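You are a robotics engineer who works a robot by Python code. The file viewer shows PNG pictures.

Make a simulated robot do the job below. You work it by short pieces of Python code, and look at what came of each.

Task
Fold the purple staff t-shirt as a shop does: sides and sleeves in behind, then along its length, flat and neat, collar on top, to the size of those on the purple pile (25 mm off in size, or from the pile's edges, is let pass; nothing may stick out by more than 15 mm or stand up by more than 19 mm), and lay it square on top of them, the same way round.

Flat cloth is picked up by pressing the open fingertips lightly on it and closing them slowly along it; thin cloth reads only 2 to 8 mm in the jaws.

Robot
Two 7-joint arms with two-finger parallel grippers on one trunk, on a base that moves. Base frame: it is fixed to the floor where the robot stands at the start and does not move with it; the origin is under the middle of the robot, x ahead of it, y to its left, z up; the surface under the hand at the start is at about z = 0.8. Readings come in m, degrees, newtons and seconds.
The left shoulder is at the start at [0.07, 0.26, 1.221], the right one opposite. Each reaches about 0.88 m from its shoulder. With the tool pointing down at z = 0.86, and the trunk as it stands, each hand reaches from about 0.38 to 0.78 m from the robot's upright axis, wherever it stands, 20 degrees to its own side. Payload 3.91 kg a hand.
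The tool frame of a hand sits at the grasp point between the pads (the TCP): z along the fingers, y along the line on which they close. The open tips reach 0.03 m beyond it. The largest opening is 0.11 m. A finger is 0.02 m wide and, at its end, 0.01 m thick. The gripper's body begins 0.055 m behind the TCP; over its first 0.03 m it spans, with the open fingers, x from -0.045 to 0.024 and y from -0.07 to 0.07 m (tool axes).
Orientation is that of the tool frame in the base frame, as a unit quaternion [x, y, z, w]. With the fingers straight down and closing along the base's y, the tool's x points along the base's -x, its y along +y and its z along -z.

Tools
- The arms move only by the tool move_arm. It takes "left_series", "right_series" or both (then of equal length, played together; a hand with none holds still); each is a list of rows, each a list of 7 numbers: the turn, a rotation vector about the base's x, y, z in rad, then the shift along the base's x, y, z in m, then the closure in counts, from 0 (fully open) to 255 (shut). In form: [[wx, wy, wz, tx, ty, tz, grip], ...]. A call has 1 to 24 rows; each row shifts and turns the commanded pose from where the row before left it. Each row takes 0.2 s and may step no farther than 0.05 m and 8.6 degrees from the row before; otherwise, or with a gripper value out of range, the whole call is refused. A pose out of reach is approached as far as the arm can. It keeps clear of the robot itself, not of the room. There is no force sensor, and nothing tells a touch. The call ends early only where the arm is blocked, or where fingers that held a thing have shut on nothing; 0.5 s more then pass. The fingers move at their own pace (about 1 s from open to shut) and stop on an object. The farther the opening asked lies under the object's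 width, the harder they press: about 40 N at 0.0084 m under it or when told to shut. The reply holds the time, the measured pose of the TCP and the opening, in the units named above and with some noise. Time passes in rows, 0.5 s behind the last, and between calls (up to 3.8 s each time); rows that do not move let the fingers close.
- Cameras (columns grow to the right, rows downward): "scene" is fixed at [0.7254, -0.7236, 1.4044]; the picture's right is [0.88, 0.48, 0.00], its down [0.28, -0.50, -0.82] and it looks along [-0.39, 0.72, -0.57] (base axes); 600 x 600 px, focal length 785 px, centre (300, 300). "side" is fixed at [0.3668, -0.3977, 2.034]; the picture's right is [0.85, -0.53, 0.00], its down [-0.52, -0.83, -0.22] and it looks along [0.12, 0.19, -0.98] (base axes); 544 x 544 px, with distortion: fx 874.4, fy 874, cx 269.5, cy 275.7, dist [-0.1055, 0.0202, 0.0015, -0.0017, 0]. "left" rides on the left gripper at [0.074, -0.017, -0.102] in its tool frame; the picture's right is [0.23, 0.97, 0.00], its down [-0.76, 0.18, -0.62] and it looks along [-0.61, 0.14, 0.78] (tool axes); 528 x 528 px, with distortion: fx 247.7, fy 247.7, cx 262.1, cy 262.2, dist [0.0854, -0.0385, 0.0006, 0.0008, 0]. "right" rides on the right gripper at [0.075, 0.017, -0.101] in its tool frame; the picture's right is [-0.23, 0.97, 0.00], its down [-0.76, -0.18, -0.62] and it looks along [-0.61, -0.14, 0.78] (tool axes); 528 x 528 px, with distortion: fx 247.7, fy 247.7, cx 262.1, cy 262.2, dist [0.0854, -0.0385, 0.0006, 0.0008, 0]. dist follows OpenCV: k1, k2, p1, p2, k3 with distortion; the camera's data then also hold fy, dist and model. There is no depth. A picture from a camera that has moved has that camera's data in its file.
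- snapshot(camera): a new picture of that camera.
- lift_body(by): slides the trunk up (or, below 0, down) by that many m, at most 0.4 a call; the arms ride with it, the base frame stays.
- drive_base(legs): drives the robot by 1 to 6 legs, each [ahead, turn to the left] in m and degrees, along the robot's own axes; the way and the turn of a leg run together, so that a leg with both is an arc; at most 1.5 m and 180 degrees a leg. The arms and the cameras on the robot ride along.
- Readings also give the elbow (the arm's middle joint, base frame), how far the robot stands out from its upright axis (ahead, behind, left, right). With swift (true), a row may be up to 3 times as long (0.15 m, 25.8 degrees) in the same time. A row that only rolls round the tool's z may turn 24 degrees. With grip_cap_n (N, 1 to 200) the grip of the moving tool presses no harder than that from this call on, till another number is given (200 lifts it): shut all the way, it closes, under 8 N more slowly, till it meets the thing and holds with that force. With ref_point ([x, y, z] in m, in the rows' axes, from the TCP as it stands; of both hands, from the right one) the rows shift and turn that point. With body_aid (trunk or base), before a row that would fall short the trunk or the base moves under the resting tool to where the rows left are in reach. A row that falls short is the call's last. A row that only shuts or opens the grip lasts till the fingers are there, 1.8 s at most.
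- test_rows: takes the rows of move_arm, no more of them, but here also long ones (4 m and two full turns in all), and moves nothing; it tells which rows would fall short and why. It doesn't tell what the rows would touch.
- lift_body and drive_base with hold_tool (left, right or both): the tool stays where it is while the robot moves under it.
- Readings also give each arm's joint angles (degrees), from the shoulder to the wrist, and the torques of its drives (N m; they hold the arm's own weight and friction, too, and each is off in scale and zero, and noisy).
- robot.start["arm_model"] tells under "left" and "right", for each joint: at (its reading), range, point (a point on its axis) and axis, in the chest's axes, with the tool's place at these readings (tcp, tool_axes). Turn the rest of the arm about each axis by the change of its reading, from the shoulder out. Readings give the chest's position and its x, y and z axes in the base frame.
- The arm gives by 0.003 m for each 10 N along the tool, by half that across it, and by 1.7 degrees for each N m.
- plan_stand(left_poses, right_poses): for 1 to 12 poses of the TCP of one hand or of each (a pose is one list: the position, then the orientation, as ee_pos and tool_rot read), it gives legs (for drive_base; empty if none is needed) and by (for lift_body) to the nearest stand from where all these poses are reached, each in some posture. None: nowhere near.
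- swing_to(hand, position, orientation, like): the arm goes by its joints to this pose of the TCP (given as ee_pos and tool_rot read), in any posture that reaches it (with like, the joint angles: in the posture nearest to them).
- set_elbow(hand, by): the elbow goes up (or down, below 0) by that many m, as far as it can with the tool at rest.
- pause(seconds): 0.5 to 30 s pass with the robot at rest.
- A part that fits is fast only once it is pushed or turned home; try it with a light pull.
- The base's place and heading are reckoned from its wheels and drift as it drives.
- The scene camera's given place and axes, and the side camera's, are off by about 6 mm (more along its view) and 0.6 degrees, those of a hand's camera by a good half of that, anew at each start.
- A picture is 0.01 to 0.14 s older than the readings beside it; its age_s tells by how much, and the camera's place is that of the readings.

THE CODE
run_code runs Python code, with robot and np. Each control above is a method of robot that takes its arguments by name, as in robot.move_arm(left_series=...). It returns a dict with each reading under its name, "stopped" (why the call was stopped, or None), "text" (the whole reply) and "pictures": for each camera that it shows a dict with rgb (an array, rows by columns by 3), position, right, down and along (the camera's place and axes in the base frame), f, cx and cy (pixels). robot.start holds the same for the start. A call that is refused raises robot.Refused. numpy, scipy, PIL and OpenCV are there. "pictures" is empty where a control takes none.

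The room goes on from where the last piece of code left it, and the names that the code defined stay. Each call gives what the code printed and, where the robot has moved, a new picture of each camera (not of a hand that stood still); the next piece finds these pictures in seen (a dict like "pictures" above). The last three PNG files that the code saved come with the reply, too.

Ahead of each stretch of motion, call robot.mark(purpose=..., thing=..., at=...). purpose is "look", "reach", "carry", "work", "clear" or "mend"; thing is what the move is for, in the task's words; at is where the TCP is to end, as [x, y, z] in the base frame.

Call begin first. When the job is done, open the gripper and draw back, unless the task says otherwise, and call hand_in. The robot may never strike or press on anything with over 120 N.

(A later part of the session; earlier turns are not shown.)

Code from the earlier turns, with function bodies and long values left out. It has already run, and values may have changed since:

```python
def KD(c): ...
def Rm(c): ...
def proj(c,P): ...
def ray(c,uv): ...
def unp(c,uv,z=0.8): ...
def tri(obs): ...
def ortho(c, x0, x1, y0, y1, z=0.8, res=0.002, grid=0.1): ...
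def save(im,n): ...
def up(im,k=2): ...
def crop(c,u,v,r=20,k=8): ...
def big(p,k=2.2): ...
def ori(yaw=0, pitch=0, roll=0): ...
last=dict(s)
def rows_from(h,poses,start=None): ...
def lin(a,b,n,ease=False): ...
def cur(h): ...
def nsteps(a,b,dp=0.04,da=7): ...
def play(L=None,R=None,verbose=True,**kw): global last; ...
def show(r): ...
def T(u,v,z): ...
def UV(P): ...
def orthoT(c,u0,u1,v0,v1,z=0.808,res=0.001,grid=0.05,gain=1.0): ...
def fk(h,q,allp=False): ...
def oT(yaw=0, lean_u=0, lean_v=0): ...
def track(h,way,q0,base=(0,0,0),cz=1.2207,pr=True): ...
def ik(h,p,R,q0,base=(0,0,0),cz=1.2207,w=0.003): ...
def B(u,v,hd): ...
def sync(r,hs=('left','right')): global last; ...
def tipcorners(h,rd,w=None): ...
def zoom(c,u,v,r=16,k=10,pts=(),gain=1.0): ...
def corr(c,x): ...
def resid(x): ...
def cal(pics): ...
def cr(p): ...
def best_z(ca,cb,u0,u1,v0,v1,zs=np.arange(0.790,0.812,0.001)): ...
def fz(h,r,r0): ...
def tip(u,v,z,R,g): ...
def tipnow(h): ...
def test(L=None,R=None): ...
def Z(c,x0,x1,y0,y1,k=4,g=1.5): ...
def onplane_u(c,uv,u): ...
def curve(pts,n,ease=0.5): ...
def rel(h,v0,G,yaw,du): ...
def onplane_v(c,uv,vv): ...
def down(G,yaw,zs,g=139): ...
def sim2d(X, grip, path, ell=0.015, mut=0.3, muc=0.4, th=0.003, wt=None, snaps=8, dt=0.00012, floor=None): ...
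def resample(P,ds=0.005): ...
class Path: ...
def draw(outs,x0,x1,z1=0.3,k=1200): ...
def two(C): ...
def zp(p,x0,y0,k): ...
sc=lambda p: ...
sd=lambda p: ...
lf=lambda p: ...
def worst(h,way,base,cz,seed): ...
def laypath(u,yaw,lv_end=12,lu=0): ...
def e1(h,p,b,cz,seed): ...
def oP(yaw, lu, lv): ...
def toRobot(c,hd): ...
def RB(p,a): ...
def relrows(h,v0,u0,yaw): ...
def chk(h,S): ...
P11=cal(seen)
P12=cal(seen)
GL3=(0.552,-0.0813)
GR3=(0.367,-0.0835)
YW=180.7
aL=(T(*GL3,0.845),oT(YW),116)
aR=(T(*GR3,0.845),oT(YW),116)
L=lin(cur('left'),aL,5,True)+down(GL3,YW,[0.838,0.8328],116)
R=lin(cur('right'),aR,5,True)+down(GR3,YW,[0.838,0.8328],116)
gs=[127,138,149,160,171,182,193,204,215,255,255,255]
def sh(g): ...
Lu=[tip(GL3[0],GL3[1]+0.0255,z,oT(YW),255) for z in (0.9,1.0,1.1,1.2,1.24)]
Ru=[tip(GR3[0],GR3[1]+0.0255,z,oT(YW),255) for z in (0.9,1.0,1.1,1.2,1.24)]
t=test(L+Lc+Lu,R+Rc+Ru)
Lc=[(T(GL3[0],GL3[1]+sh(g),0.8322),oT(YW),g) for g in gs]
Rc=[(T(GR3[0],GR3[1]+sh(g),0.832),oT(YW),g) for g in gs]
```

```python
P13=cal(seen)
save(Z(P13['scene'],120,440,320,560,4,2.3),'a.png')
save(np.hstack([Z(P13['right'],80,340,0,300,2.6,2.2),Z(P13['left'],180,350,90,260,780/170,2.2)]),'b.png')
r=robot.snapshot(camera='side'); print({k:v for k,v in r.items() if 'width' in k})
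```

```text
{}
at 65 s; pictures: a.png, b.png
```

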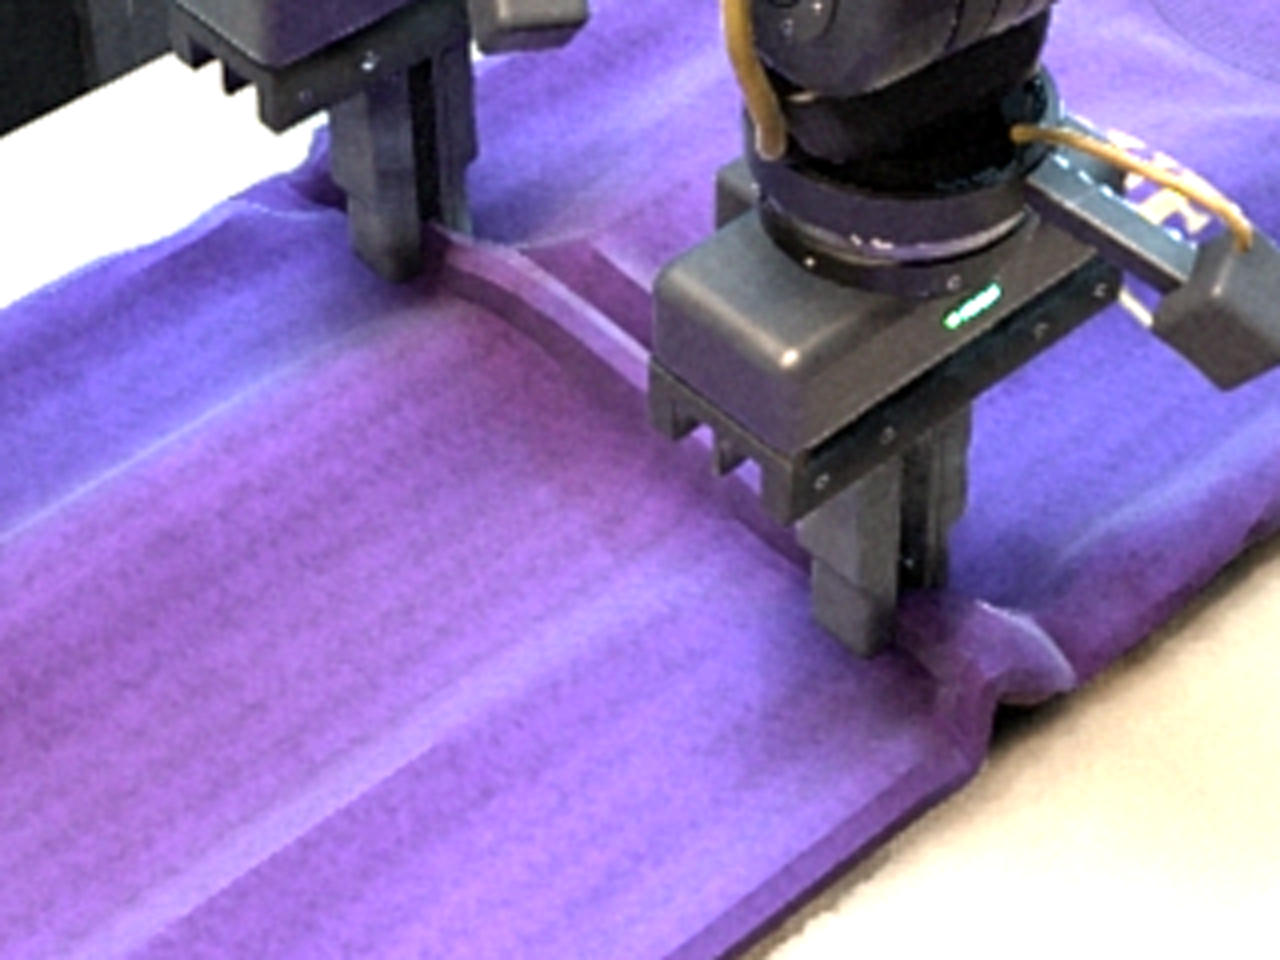

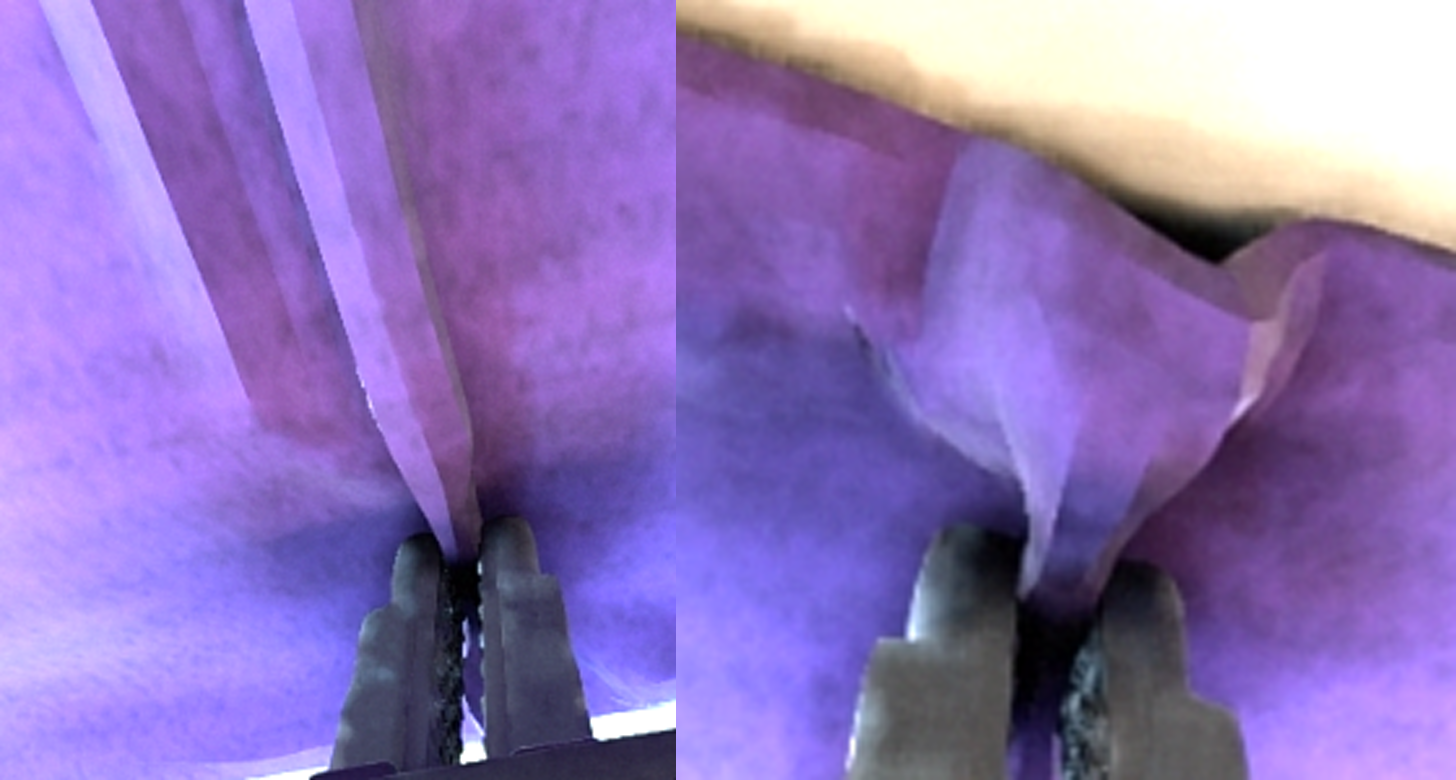

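```python
vL=GL3[1]+0.0255; vR=GR3[1]+0.0255
def pair(C): return [tip(GL3[0]+du+0.001,vL+dv,z,oT(YW),255) for du,dv,z in C],[tip(GR3[0]+du-0.001,vR+dv,z,oT(YW),255) for du,dv,z in C]
L,R=pair(curve([(0,0,0.802),(0,0.005,0.85),(0,0.05,1.0)],12))
L2,R2=pair(curve([(0,0.05,1.0),(0,0.095,1.15),(0,0.11,1.24)],12))
t=test(L+L2,R+R2);print(t)
if t.startswith('every'):
    robot.mark(purpose='work',thing='purple staff t-shirt, fold along its length',at=L2[-1][0].tolist())
    r=play(L=L,R=R)
```

```text
right hand would fall short: row 19, 20, 21, 22, 23, 24 (row 19: the arm would meet the robot's body; short by 0.026 m and 0.0 degrees; no clear posture reaches the last pose from here; it does with the base 0.1 m ahead and 0.0 to the left; it does with the tool turned by [14.0, -5.0, 0.0] degrees about the base axes; with body_aid the robot looks for a place from which the rows are in reach)
at 65 s; pictures: scene, side
```

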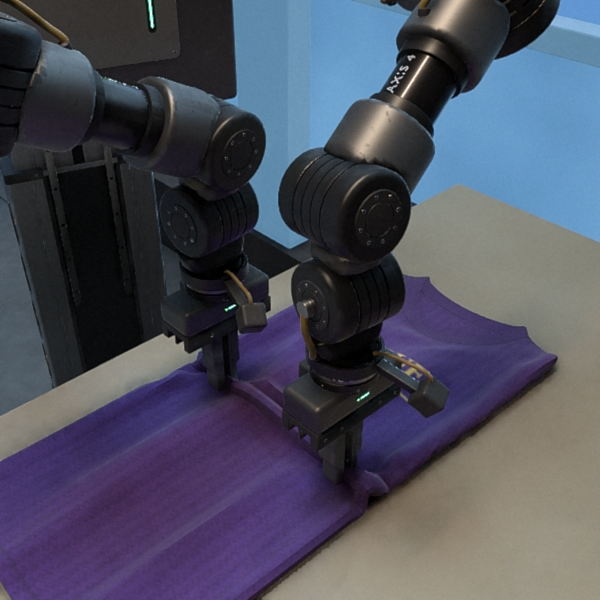

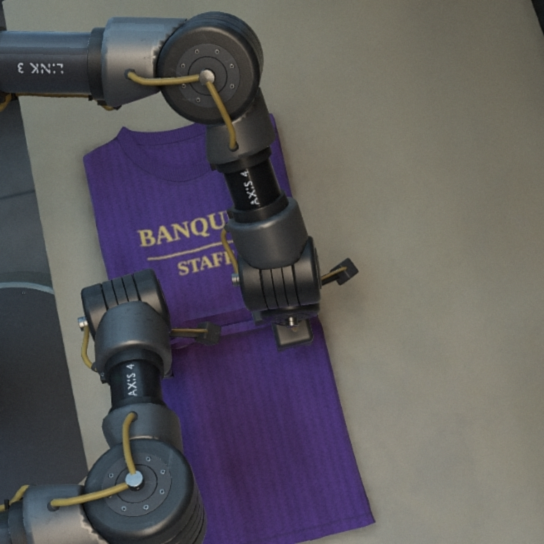

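```python
def ttest(L=None,R=None,n=150): 
    t=test(L,R); return 'ok' if t.startswith('every') else t[:n]
for dv,du,lv in [(0,0,0),(0.03,0,0),(0.06,0,0),(0.06,0.04,0),(0.11,0,20),(0.11,0.06,20),(0.15,0.06,25)]:
    C=curve([(0,0,0.802,0),(0,dv*0.3,1.0,lv*.3),(0,dv*0.8,1.18,lv*.8),(du,dv,1.24,lv)],12)
    L=[tip(GL3[0]+a,vL+b,z,oT(YW),255) for a,b,z,l in C];R=[tip(GR3[0]+a,vR+b,z,oP(YW,0,l),255) for a,b,z,l in C]
    print(dv,du,lv,ttest(L,R))
```

```text
0 0 0 ok
0.03 0 0 ok
0.06 0 0 ok
0.06 0.04 0 right hand would fall short: row 12 (row 12: the arm would meet the robot's body; short by 0.025 m and 0.0 degrees; the last pose is in reach with the
0.11 0 20 ok
0.11 0.06 20 ok
0.15 0.06 25 ok
at 65 s; pictures: scene, side
```

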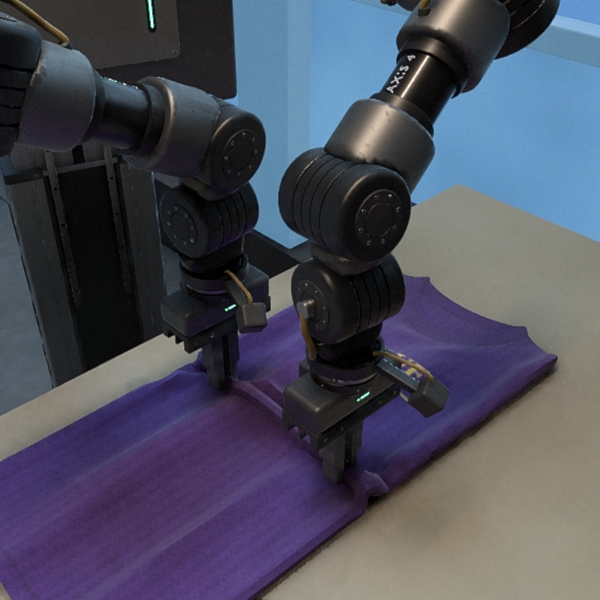

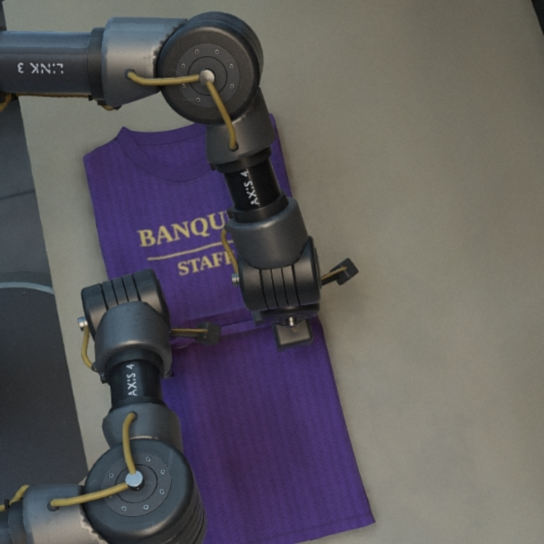

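```python
L,R=pair(curve([(0,0,0.802),(0,0.003,0.85),(0,0.022,1.0)],12))
L2,R2=pair(curve([(0,0.022,1.0),(0,0.036,1.15),(0,0.04,1.24)],12))
t=test(L+L2,R+R2);print(t)
if t.startswith('every'):
    robot.mark(purpose='work',thing='purple staff t-shirt, fold along its length',at=L2[-1][0].tolist())
    r=play(L=L,R=R)
```

```text
every row is in reach
t 68.3
left [0.5137, -0.2049, 1.0303] err [-0.0004  0.0017  0.0003] ang 0.2 w 0.008 q [116.9, 14.4, -119.9, 98.1, -64.1, 22.6, 10.2] tq [22.08, 0.01, 6.16, -4.64, -0.08, -0.09, 0.08]
right [0.3357, -0.1486, 1.03] err [-0.0002  0.0011  0.    ] ang 0.3 w 0.0068 q [114.2, -12.3, -99.1, 107.7, -69.0, 17.9, 13.1] tq [12.31, 5.93, 5.76, -2.57, 0.0, 0.11, 0.2]
at 68 s; pictures: scene, right, left, side
```

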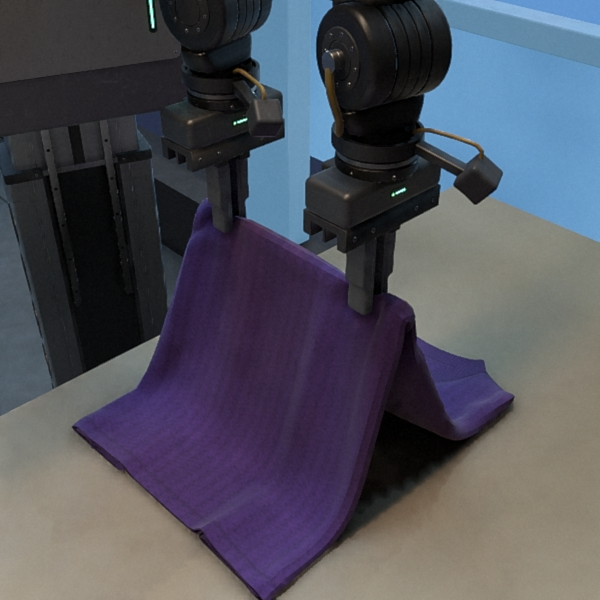

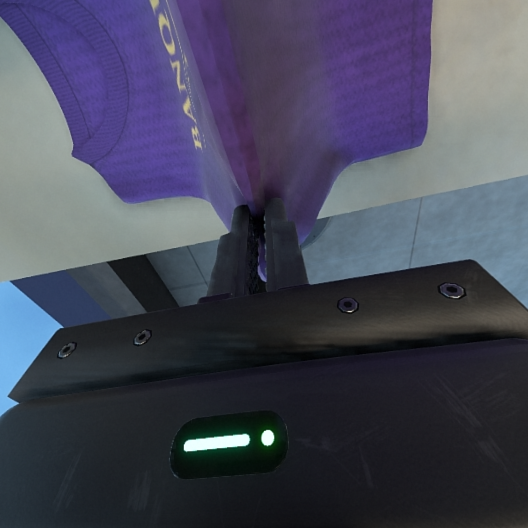

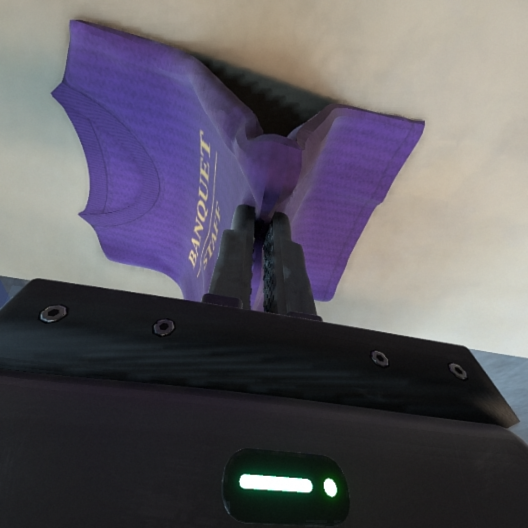

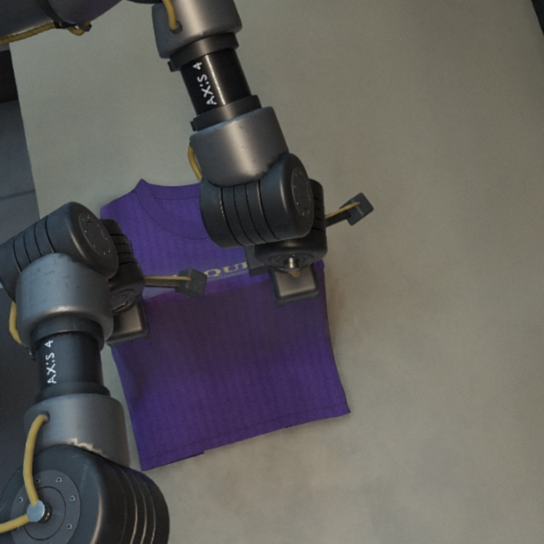

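```python
r=play(L=L2,R=R2)
```

```text
t 71.8
left [0.519, -0.1885, 1.2705] err [-0.0007  0.001   0.0005] ang 0.2 w 0.008 q [144.8, 7.7, -129.9, 82.2, -71.4, 57.2, -7.6] tq [18.18, 2.42, 3.64, -7.7, -0.1, -0.18, 0.09]
right [0.3414, -0.1319, 1.2699] err [-0.0002  0.0007 -0.0001] ang 0.1 w 0.0068 q [147.8, -10.9, -97.9, 88.7, -67.0, 56.5, -0.5] tq [8.95, 12.2, 3.7, -7.93, -0.04, -0.12, 0.15]
at 72 s; pictures: scene, right, left, side
```

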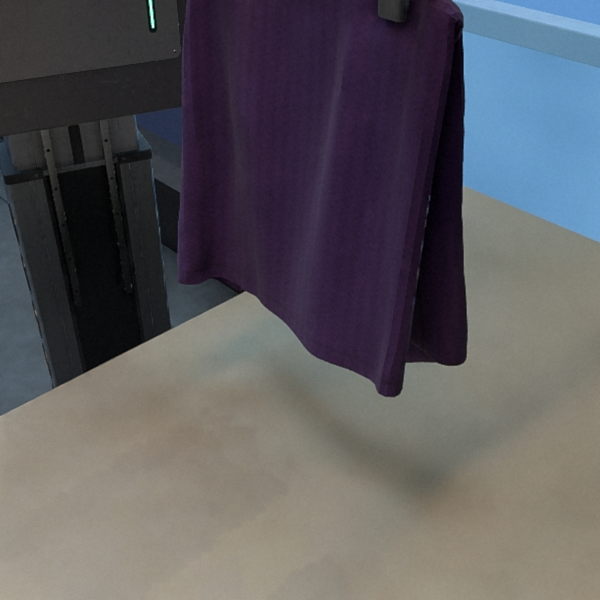

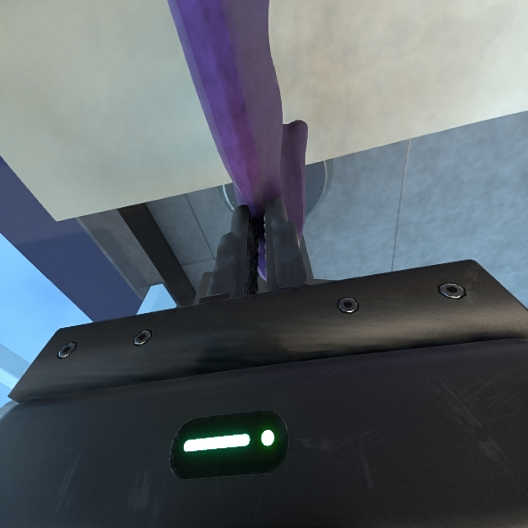

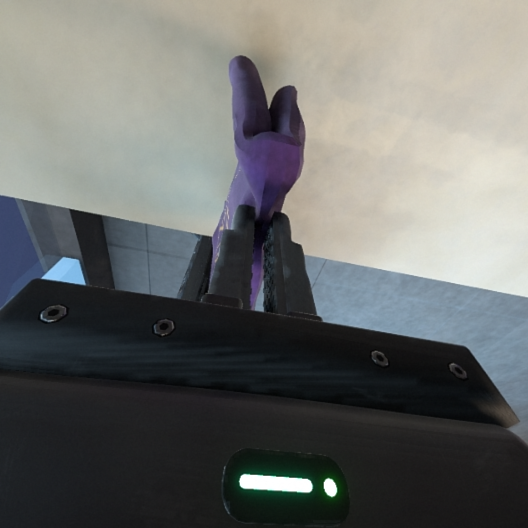

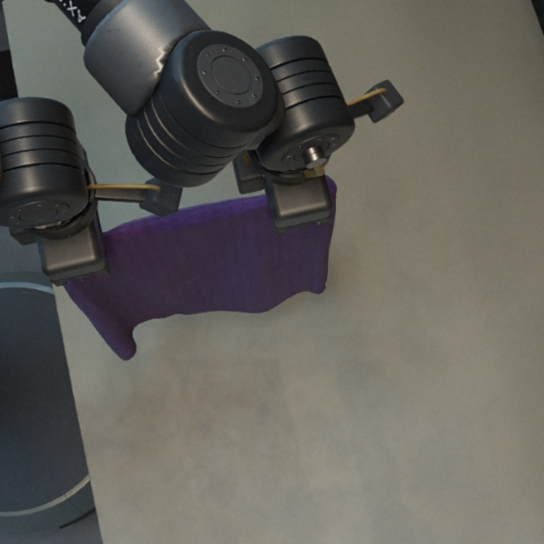

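```python
P14=cal(seen)
save(Z(P14['scene'],150,500,0,420,2.8,3.0),'a.png')
save(np.hstack([Z(P14['left'],190,330,40,280,4,2.0),Z(P14['right'],160,330,0,240,4,2.0)]),'b.png')
save(Z(P14['side'],40,360,160,380,3.5,2.4),'c.png')
for n,o in {'hem near':[('scene',(184,283)),('side',(127,358))],'hem far':[('scene',(393,396)),('side',(319,292))],'shoulder far':[('scene',(462,362)),('left',(238,57))],'hem mid':[('scene',(318,356)),('side',(258,312))],'hem dent':[('scene',(245,290)),('side',(138,326))]}.items():
    P,e=tri([(P14[c],np.array(uv,float)) for c,uv in o]);print(n,UV(P).round(3),e)
print(tipnow('left'),tipnow('right'))
```

```text
hem near [ 0.338 -0.085  0.936] [array([-1.8,  0.3]), array([ 0.4, -1.4])]
hem far [ 0.597 -0.054  0.932] [array([-5.6,  0.9]), array([ 1.7, -3.3])]
shoulder far [0.614 0.034 0.931] [array([2.9, 0.3]), array([0.7, 2.5])]
hem mid [ 0.514 -0.063  0.932] [array([-3.8,  0.7]), array([ 1.1, -2.5])]
hem dent [ 0.363 -0.036  0.915] [array([-10.4,   1.7]), array([ 3.2, -8.1])]
[ 0.553  -0.0158  1.24  ] [ 0.366 -0.018  1.24 ]
at 72 s; pictures: a.png, b.png, c.png
```

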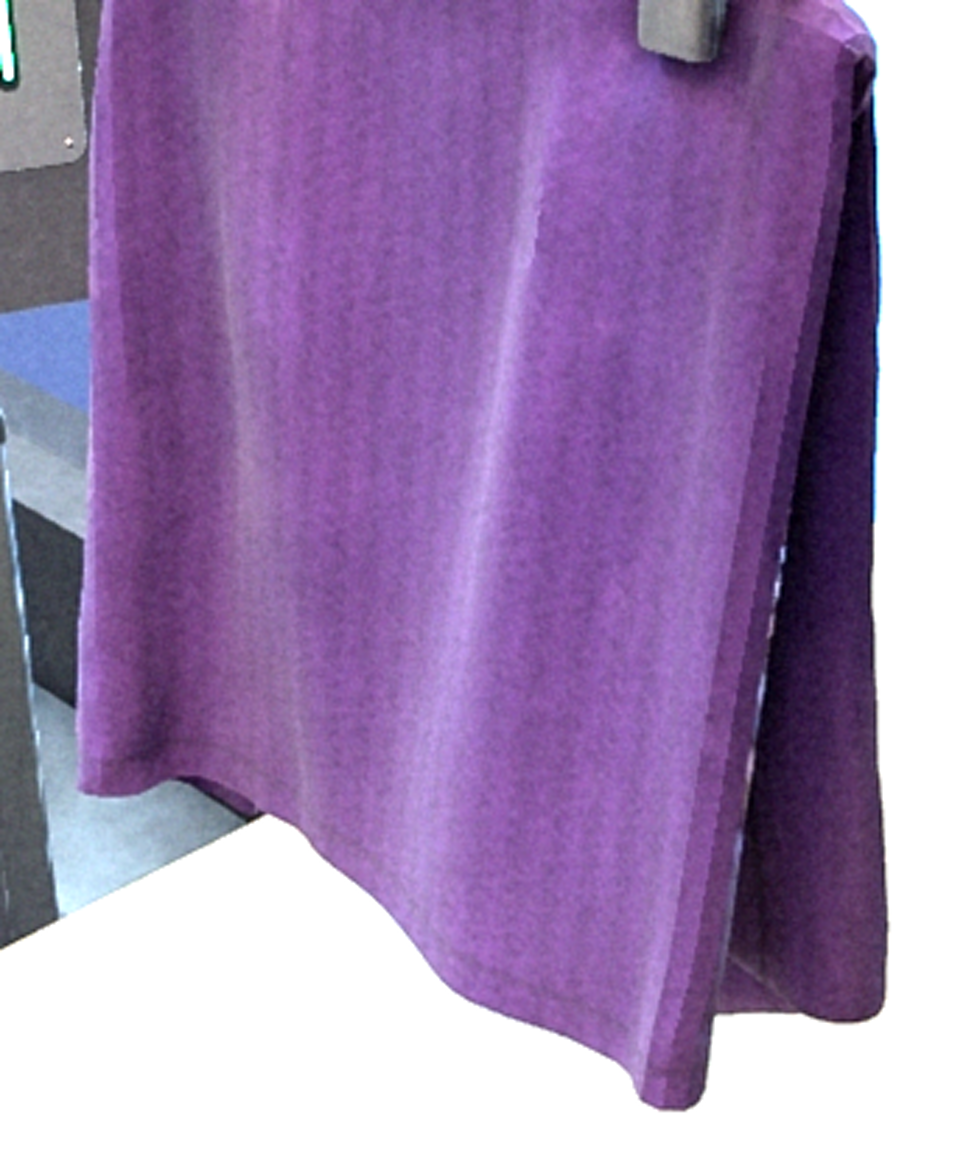

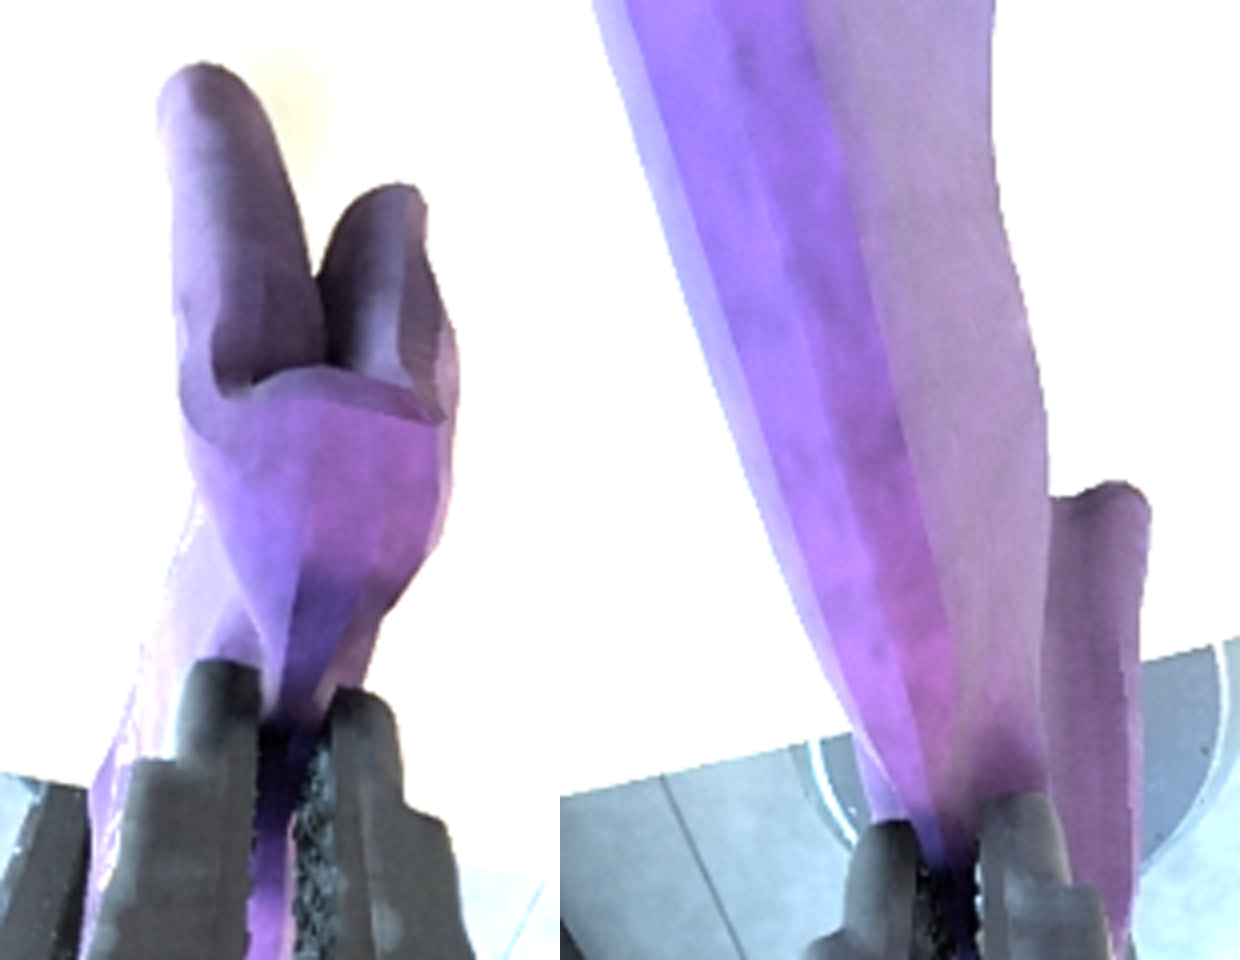

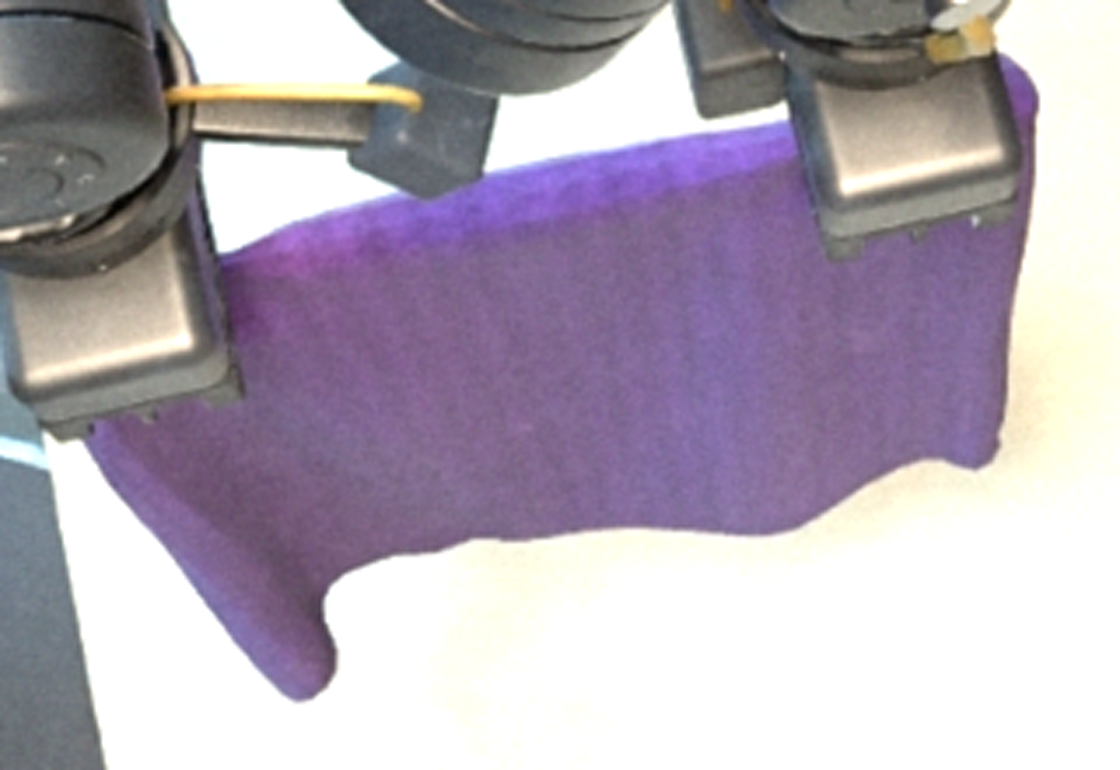

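```python
def snap(*cs):
    out={}
    for c in cs:
        r=robot.snapshot(camera=c); out[c]=r['pictures'][c]
    return cal(out)
P15=snap('scene','side','left','right')
save(np.hstack([Z(P15['scene'],150,500,0,420,2,3.0),Z(P15['side'],40,360,100,380,3,2.4)[:840]]),'a.png')
save(np.hstack([Z(P15['left'],190,330,40,280,4,2.0),Z(P15['right'],160,330,0,240,4,2.0)]),'b.png')
```

```text
at 73 s; pictures: a.png, b.png
```

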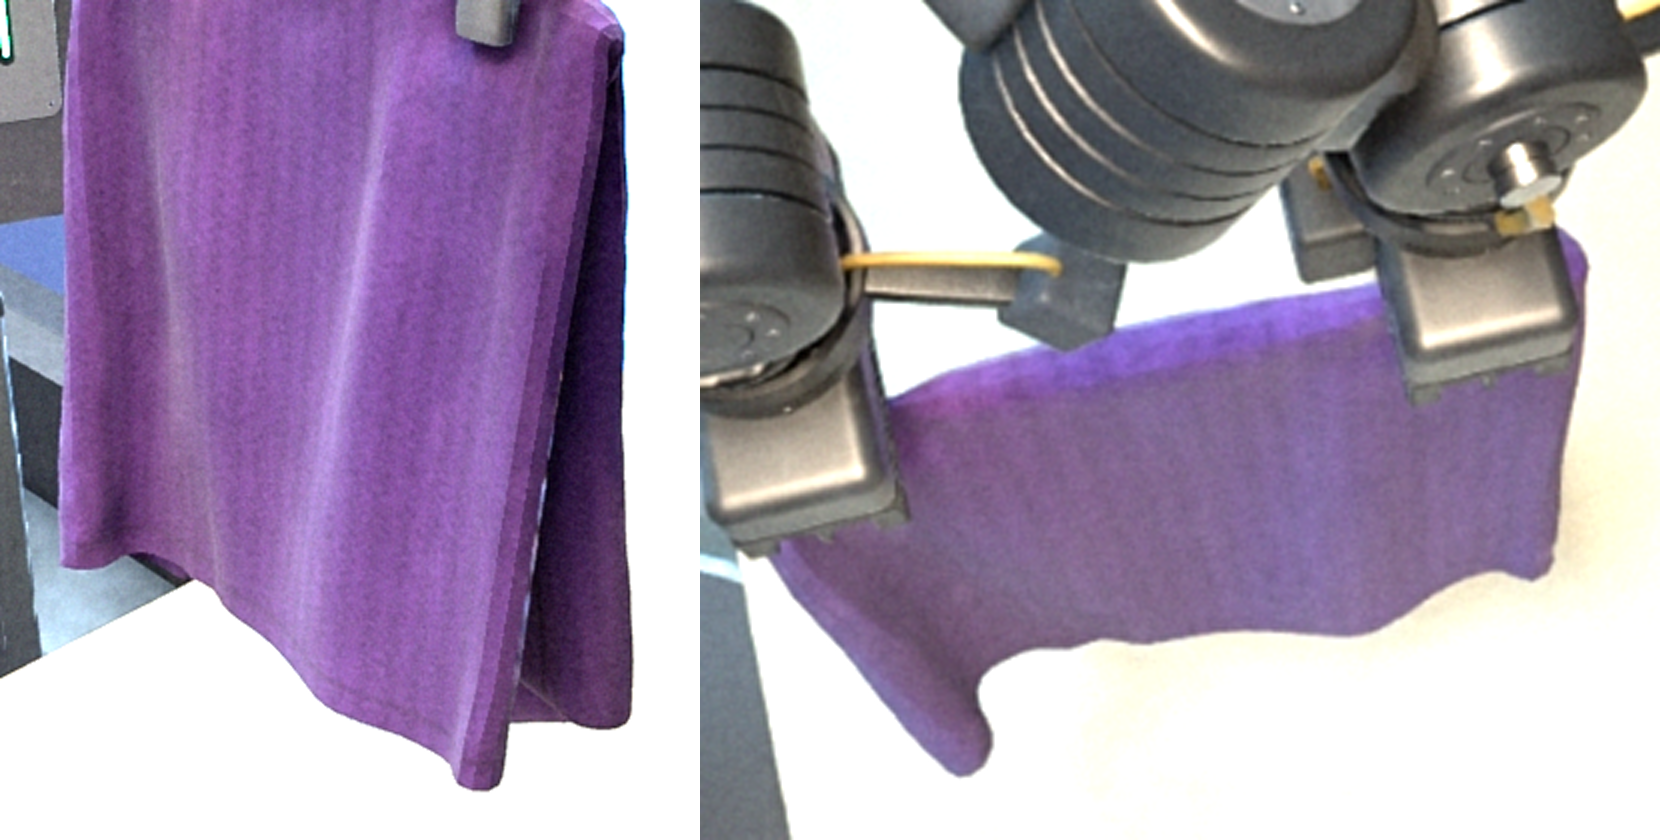

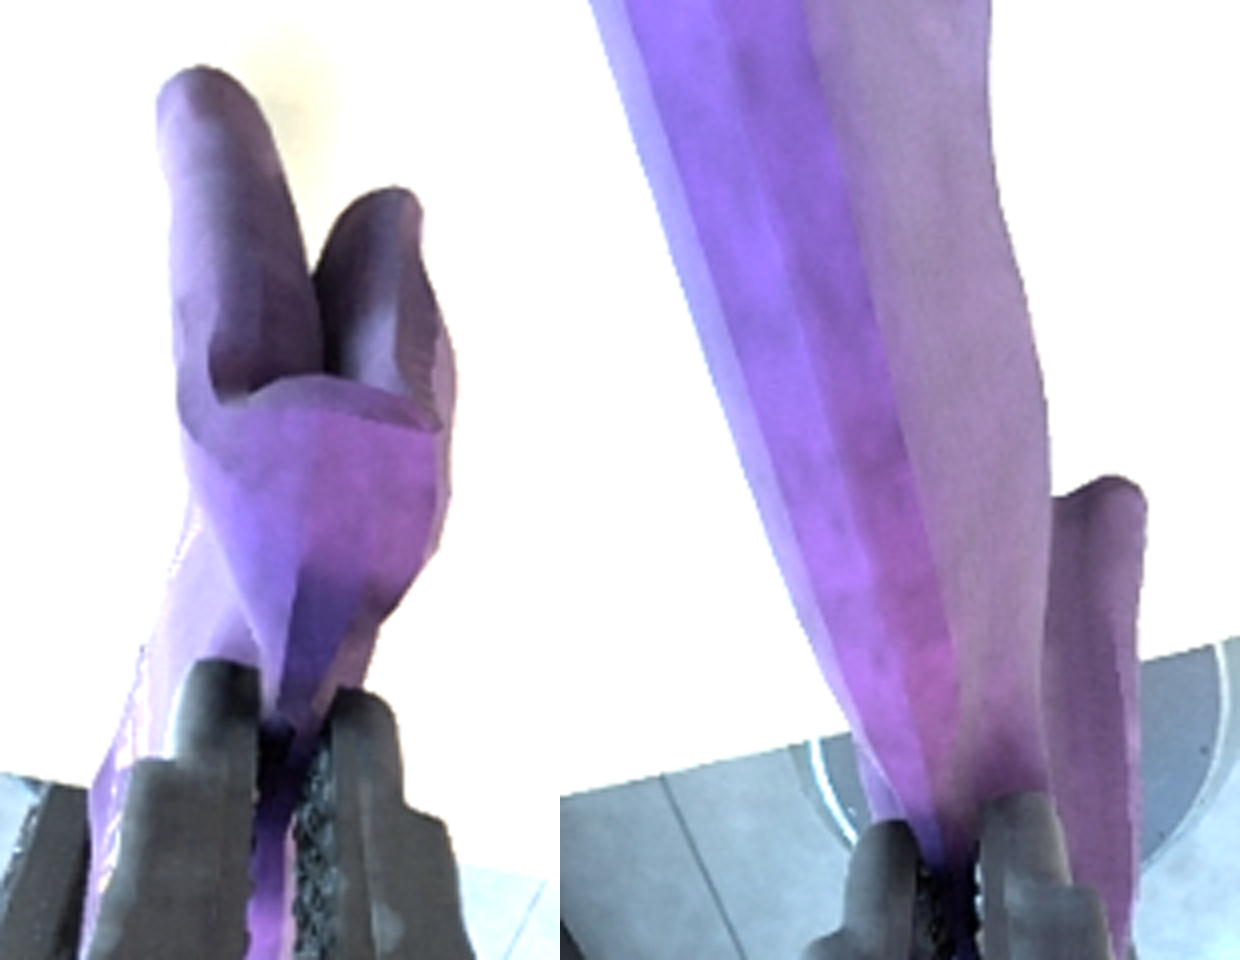

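```python
aL=tip(0.553,-0.0158,1.246,oT(YW,-3),255);aR=tip(0.366,-0.018,1.233,oT(YW-10,-5),255)
L=lin(cur('left'),aL,5,True);R=lin(cur('right'),aR,5,True)
t=test(L,R);print(t)
if t.startswith('every'):
    robot.mark(purpose='work',thing='purple staff t-shirt, let the hanging hem half hang flat',at=aR[0].tolist())
    r=play(L=L,R=R)
    P16=snap('scene','side','left','right')
    save(np.hstack([Z(P16['scene'],150,500,0,420,2,3.0),Z(P16['side'],40,360,100,380,3,2.4)[:840]]),'a.png')
```

```text
every row is in reach
t 74.3
left [0.5206, -0.1892, 1.2756] err [-0.0006  0.0008 -0.0004] ang 0.3 w 0.008 q [144.7, 5.5, -133.2, 78.3, -72.3, 62.5, -11.8] tq [18.79, 2.34, 2.92, -8.84, -0.13, 0.03, 0.02]
right [0.3439, -0.133, 1.2625] err [-0.0002  0.0004 -0.0004] ang 0.2 w 0.0067 q [145.5, -12.8, -99.1, 84.7, -70.2, 60.7, 4.9] tq [10.25, 11.41, 3.21, -7.92, -0.03, 0.02, 0.15]
at 75 s; pictures: scene, right, left, side, a.png
```

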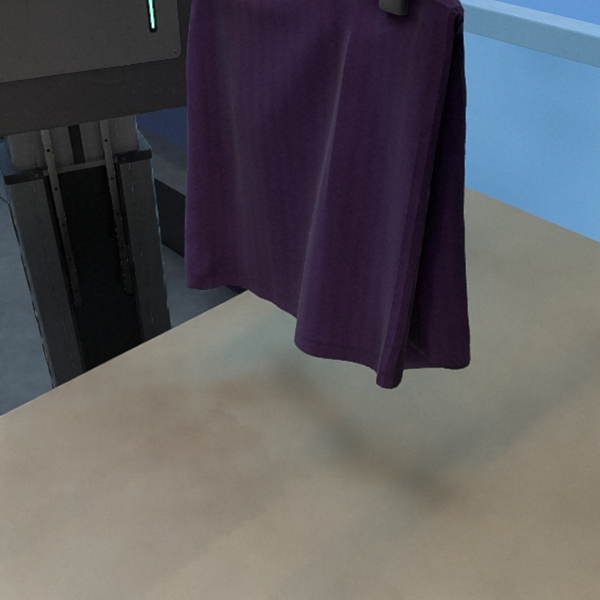

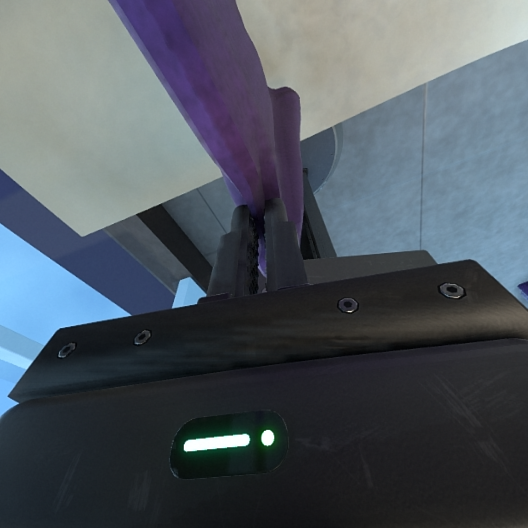

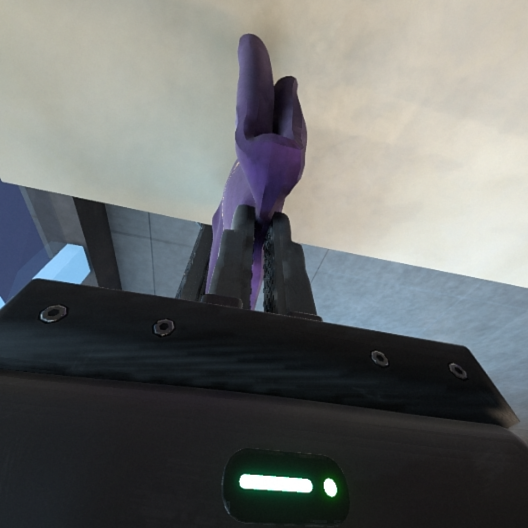

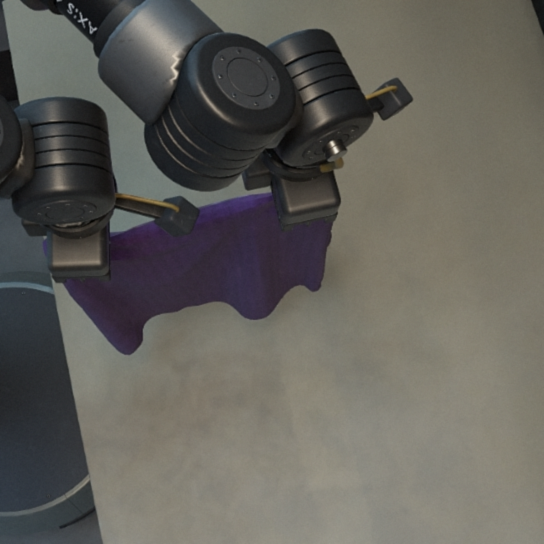

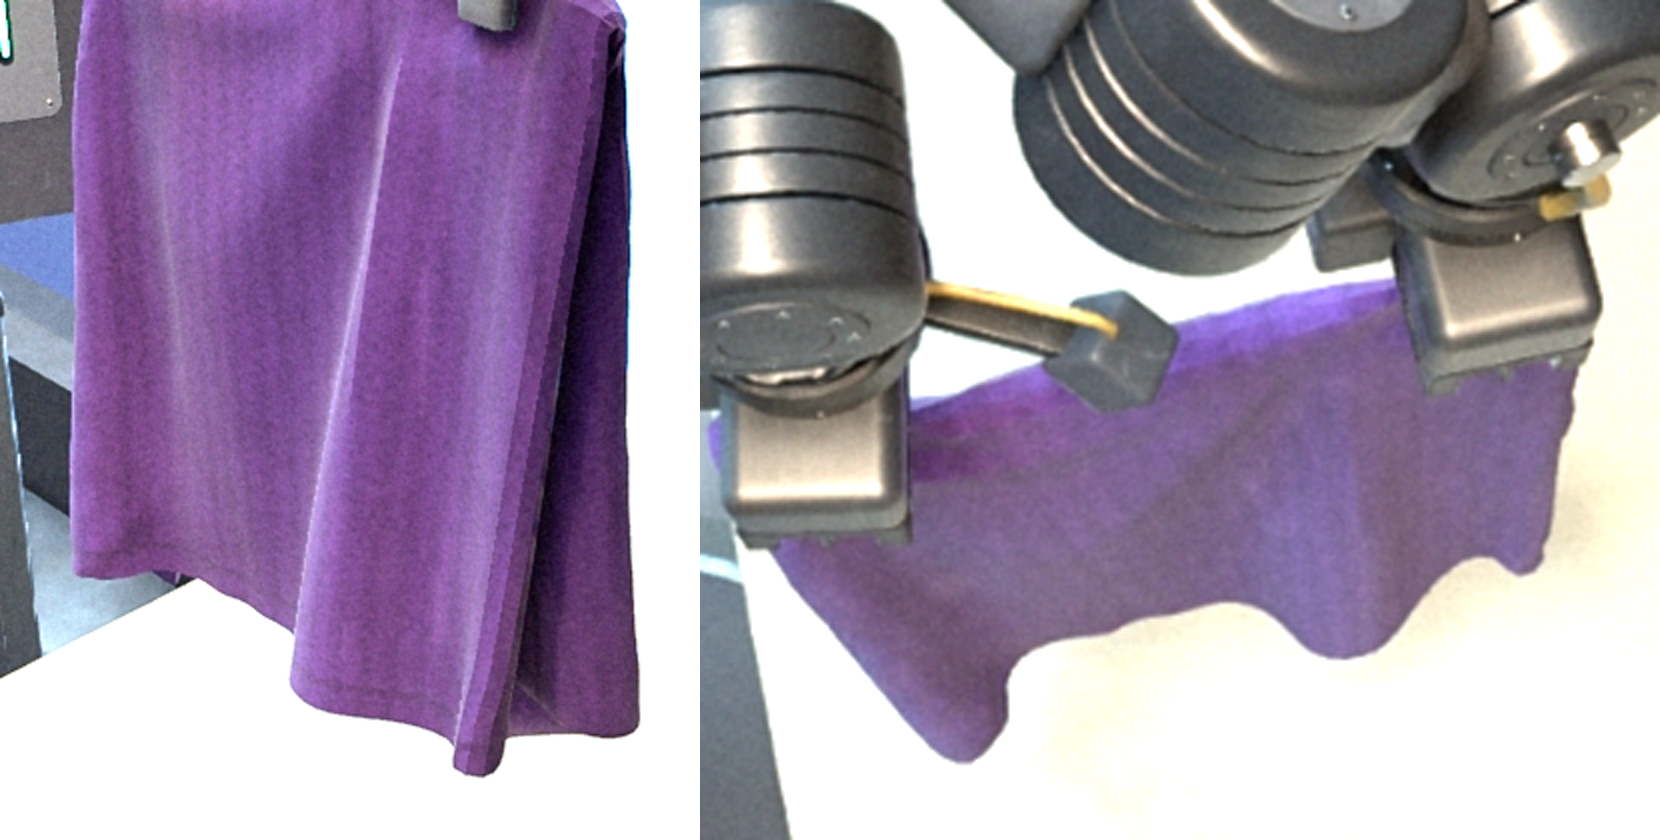

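```python
aL=tip(0.555,-0.0158,1.24,oT(YW,3),255);aR=tip(0.364,-0.018,1.24,oT(YW-5,-4),255)
L=lin(cur('left'),aL,4,True);R=lin(cur('right'),aR,4,True)
t=test(L,R);print(t)
if t.startswith('every'):
    robot.mark(purpose='mend',thing='purple staff t-shirt, level the hanging fold',at=aR[0].tolist())
    r=play(L=L,R=R)
```

```text
every row is in reach
t 76.2
left [0.5201, -0.1893, 1.2702] err [-0.      0.0004  0.0002] ang 0.2 w 0.0079 q [145.1, 8.9, -128.0, 84.5, -70.9, 53.3, -5.2] tq [18.63, 2.19, 3.31, -8.52, -0.15, -0.19, 0.02]
right [0.342, -0.132, 1.2696] err [ 0.0003  0.0006 -0.0003] ang 0.3 w 0.0068 q [147.1, -12.6, -99.6, 84.9, -69.1, 61.5, 0.3] tq [9.06, 11.26, 2.97, -8.31, -0.08, 0.01, 0.08]
at 76 s; pictures: scene, right, left, side
```

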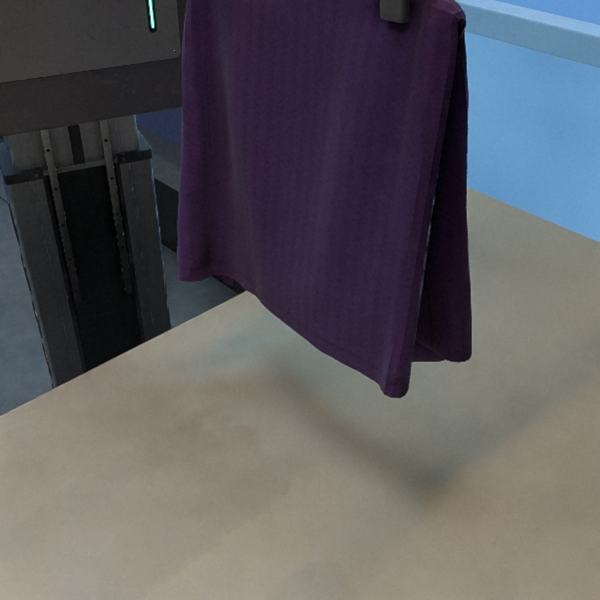

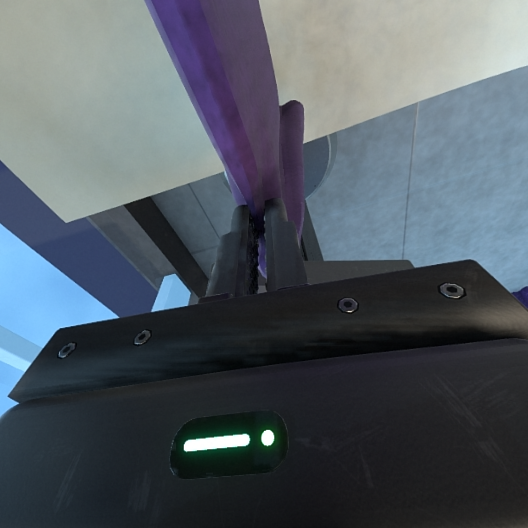

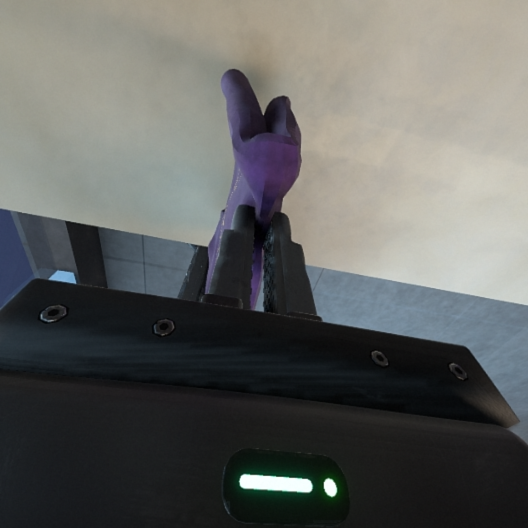

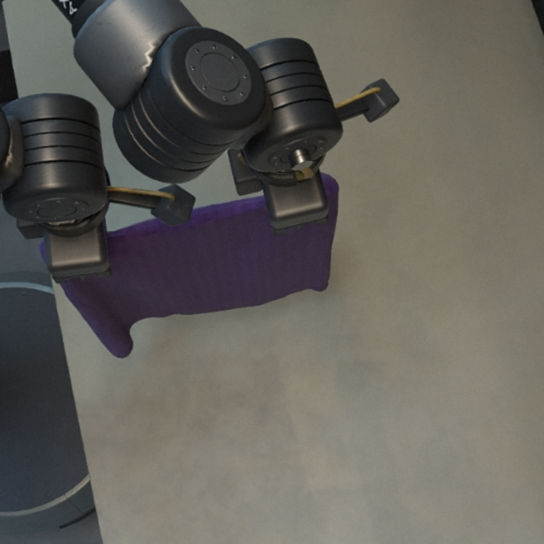

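```python
P17=cal(seen)
save(np.hstack([Z(P17['right'],428,528,220,360,6,1.8),Z(P16['right'],428,528,220,360,6,1.8)]),'a.png')
for c,uv in [(P17['right'],(522,296)),(P16['right'],(524,289))]:
    print(UV(c['position']).round(3),UV(ray(c,uv)[0]).round(3),[UV(unp(c,uv,z)[0]).round(2).tolist() for z in (1.2,0.8,0.4,0)])
save(orthoT(P17['right'],-1.8,0.8,-2.2,1.0,z=0.0,res=0.004,grid=0.2),'b.png')
```

```text
[ 0.442 -0.039  1.366] [-0.733 -0.522 -0.435] [[0.16, -0.24, 1.2], [-0.51, -0.72, 0.8], [-1.19, -1.2, 0.4], [-1.86, -1.68, 0.0]]
[ 0.443 -0.045  1.358] [-0.769 -0.468 -0.435] [[0.16, -0.21, 1.2], [-0.54, -0.64, 0.8], [-1.25, -1.08, 0.4], [-1.96, -1.51, 0.0]]
at 76 s; pictures: a.png, b.png
```

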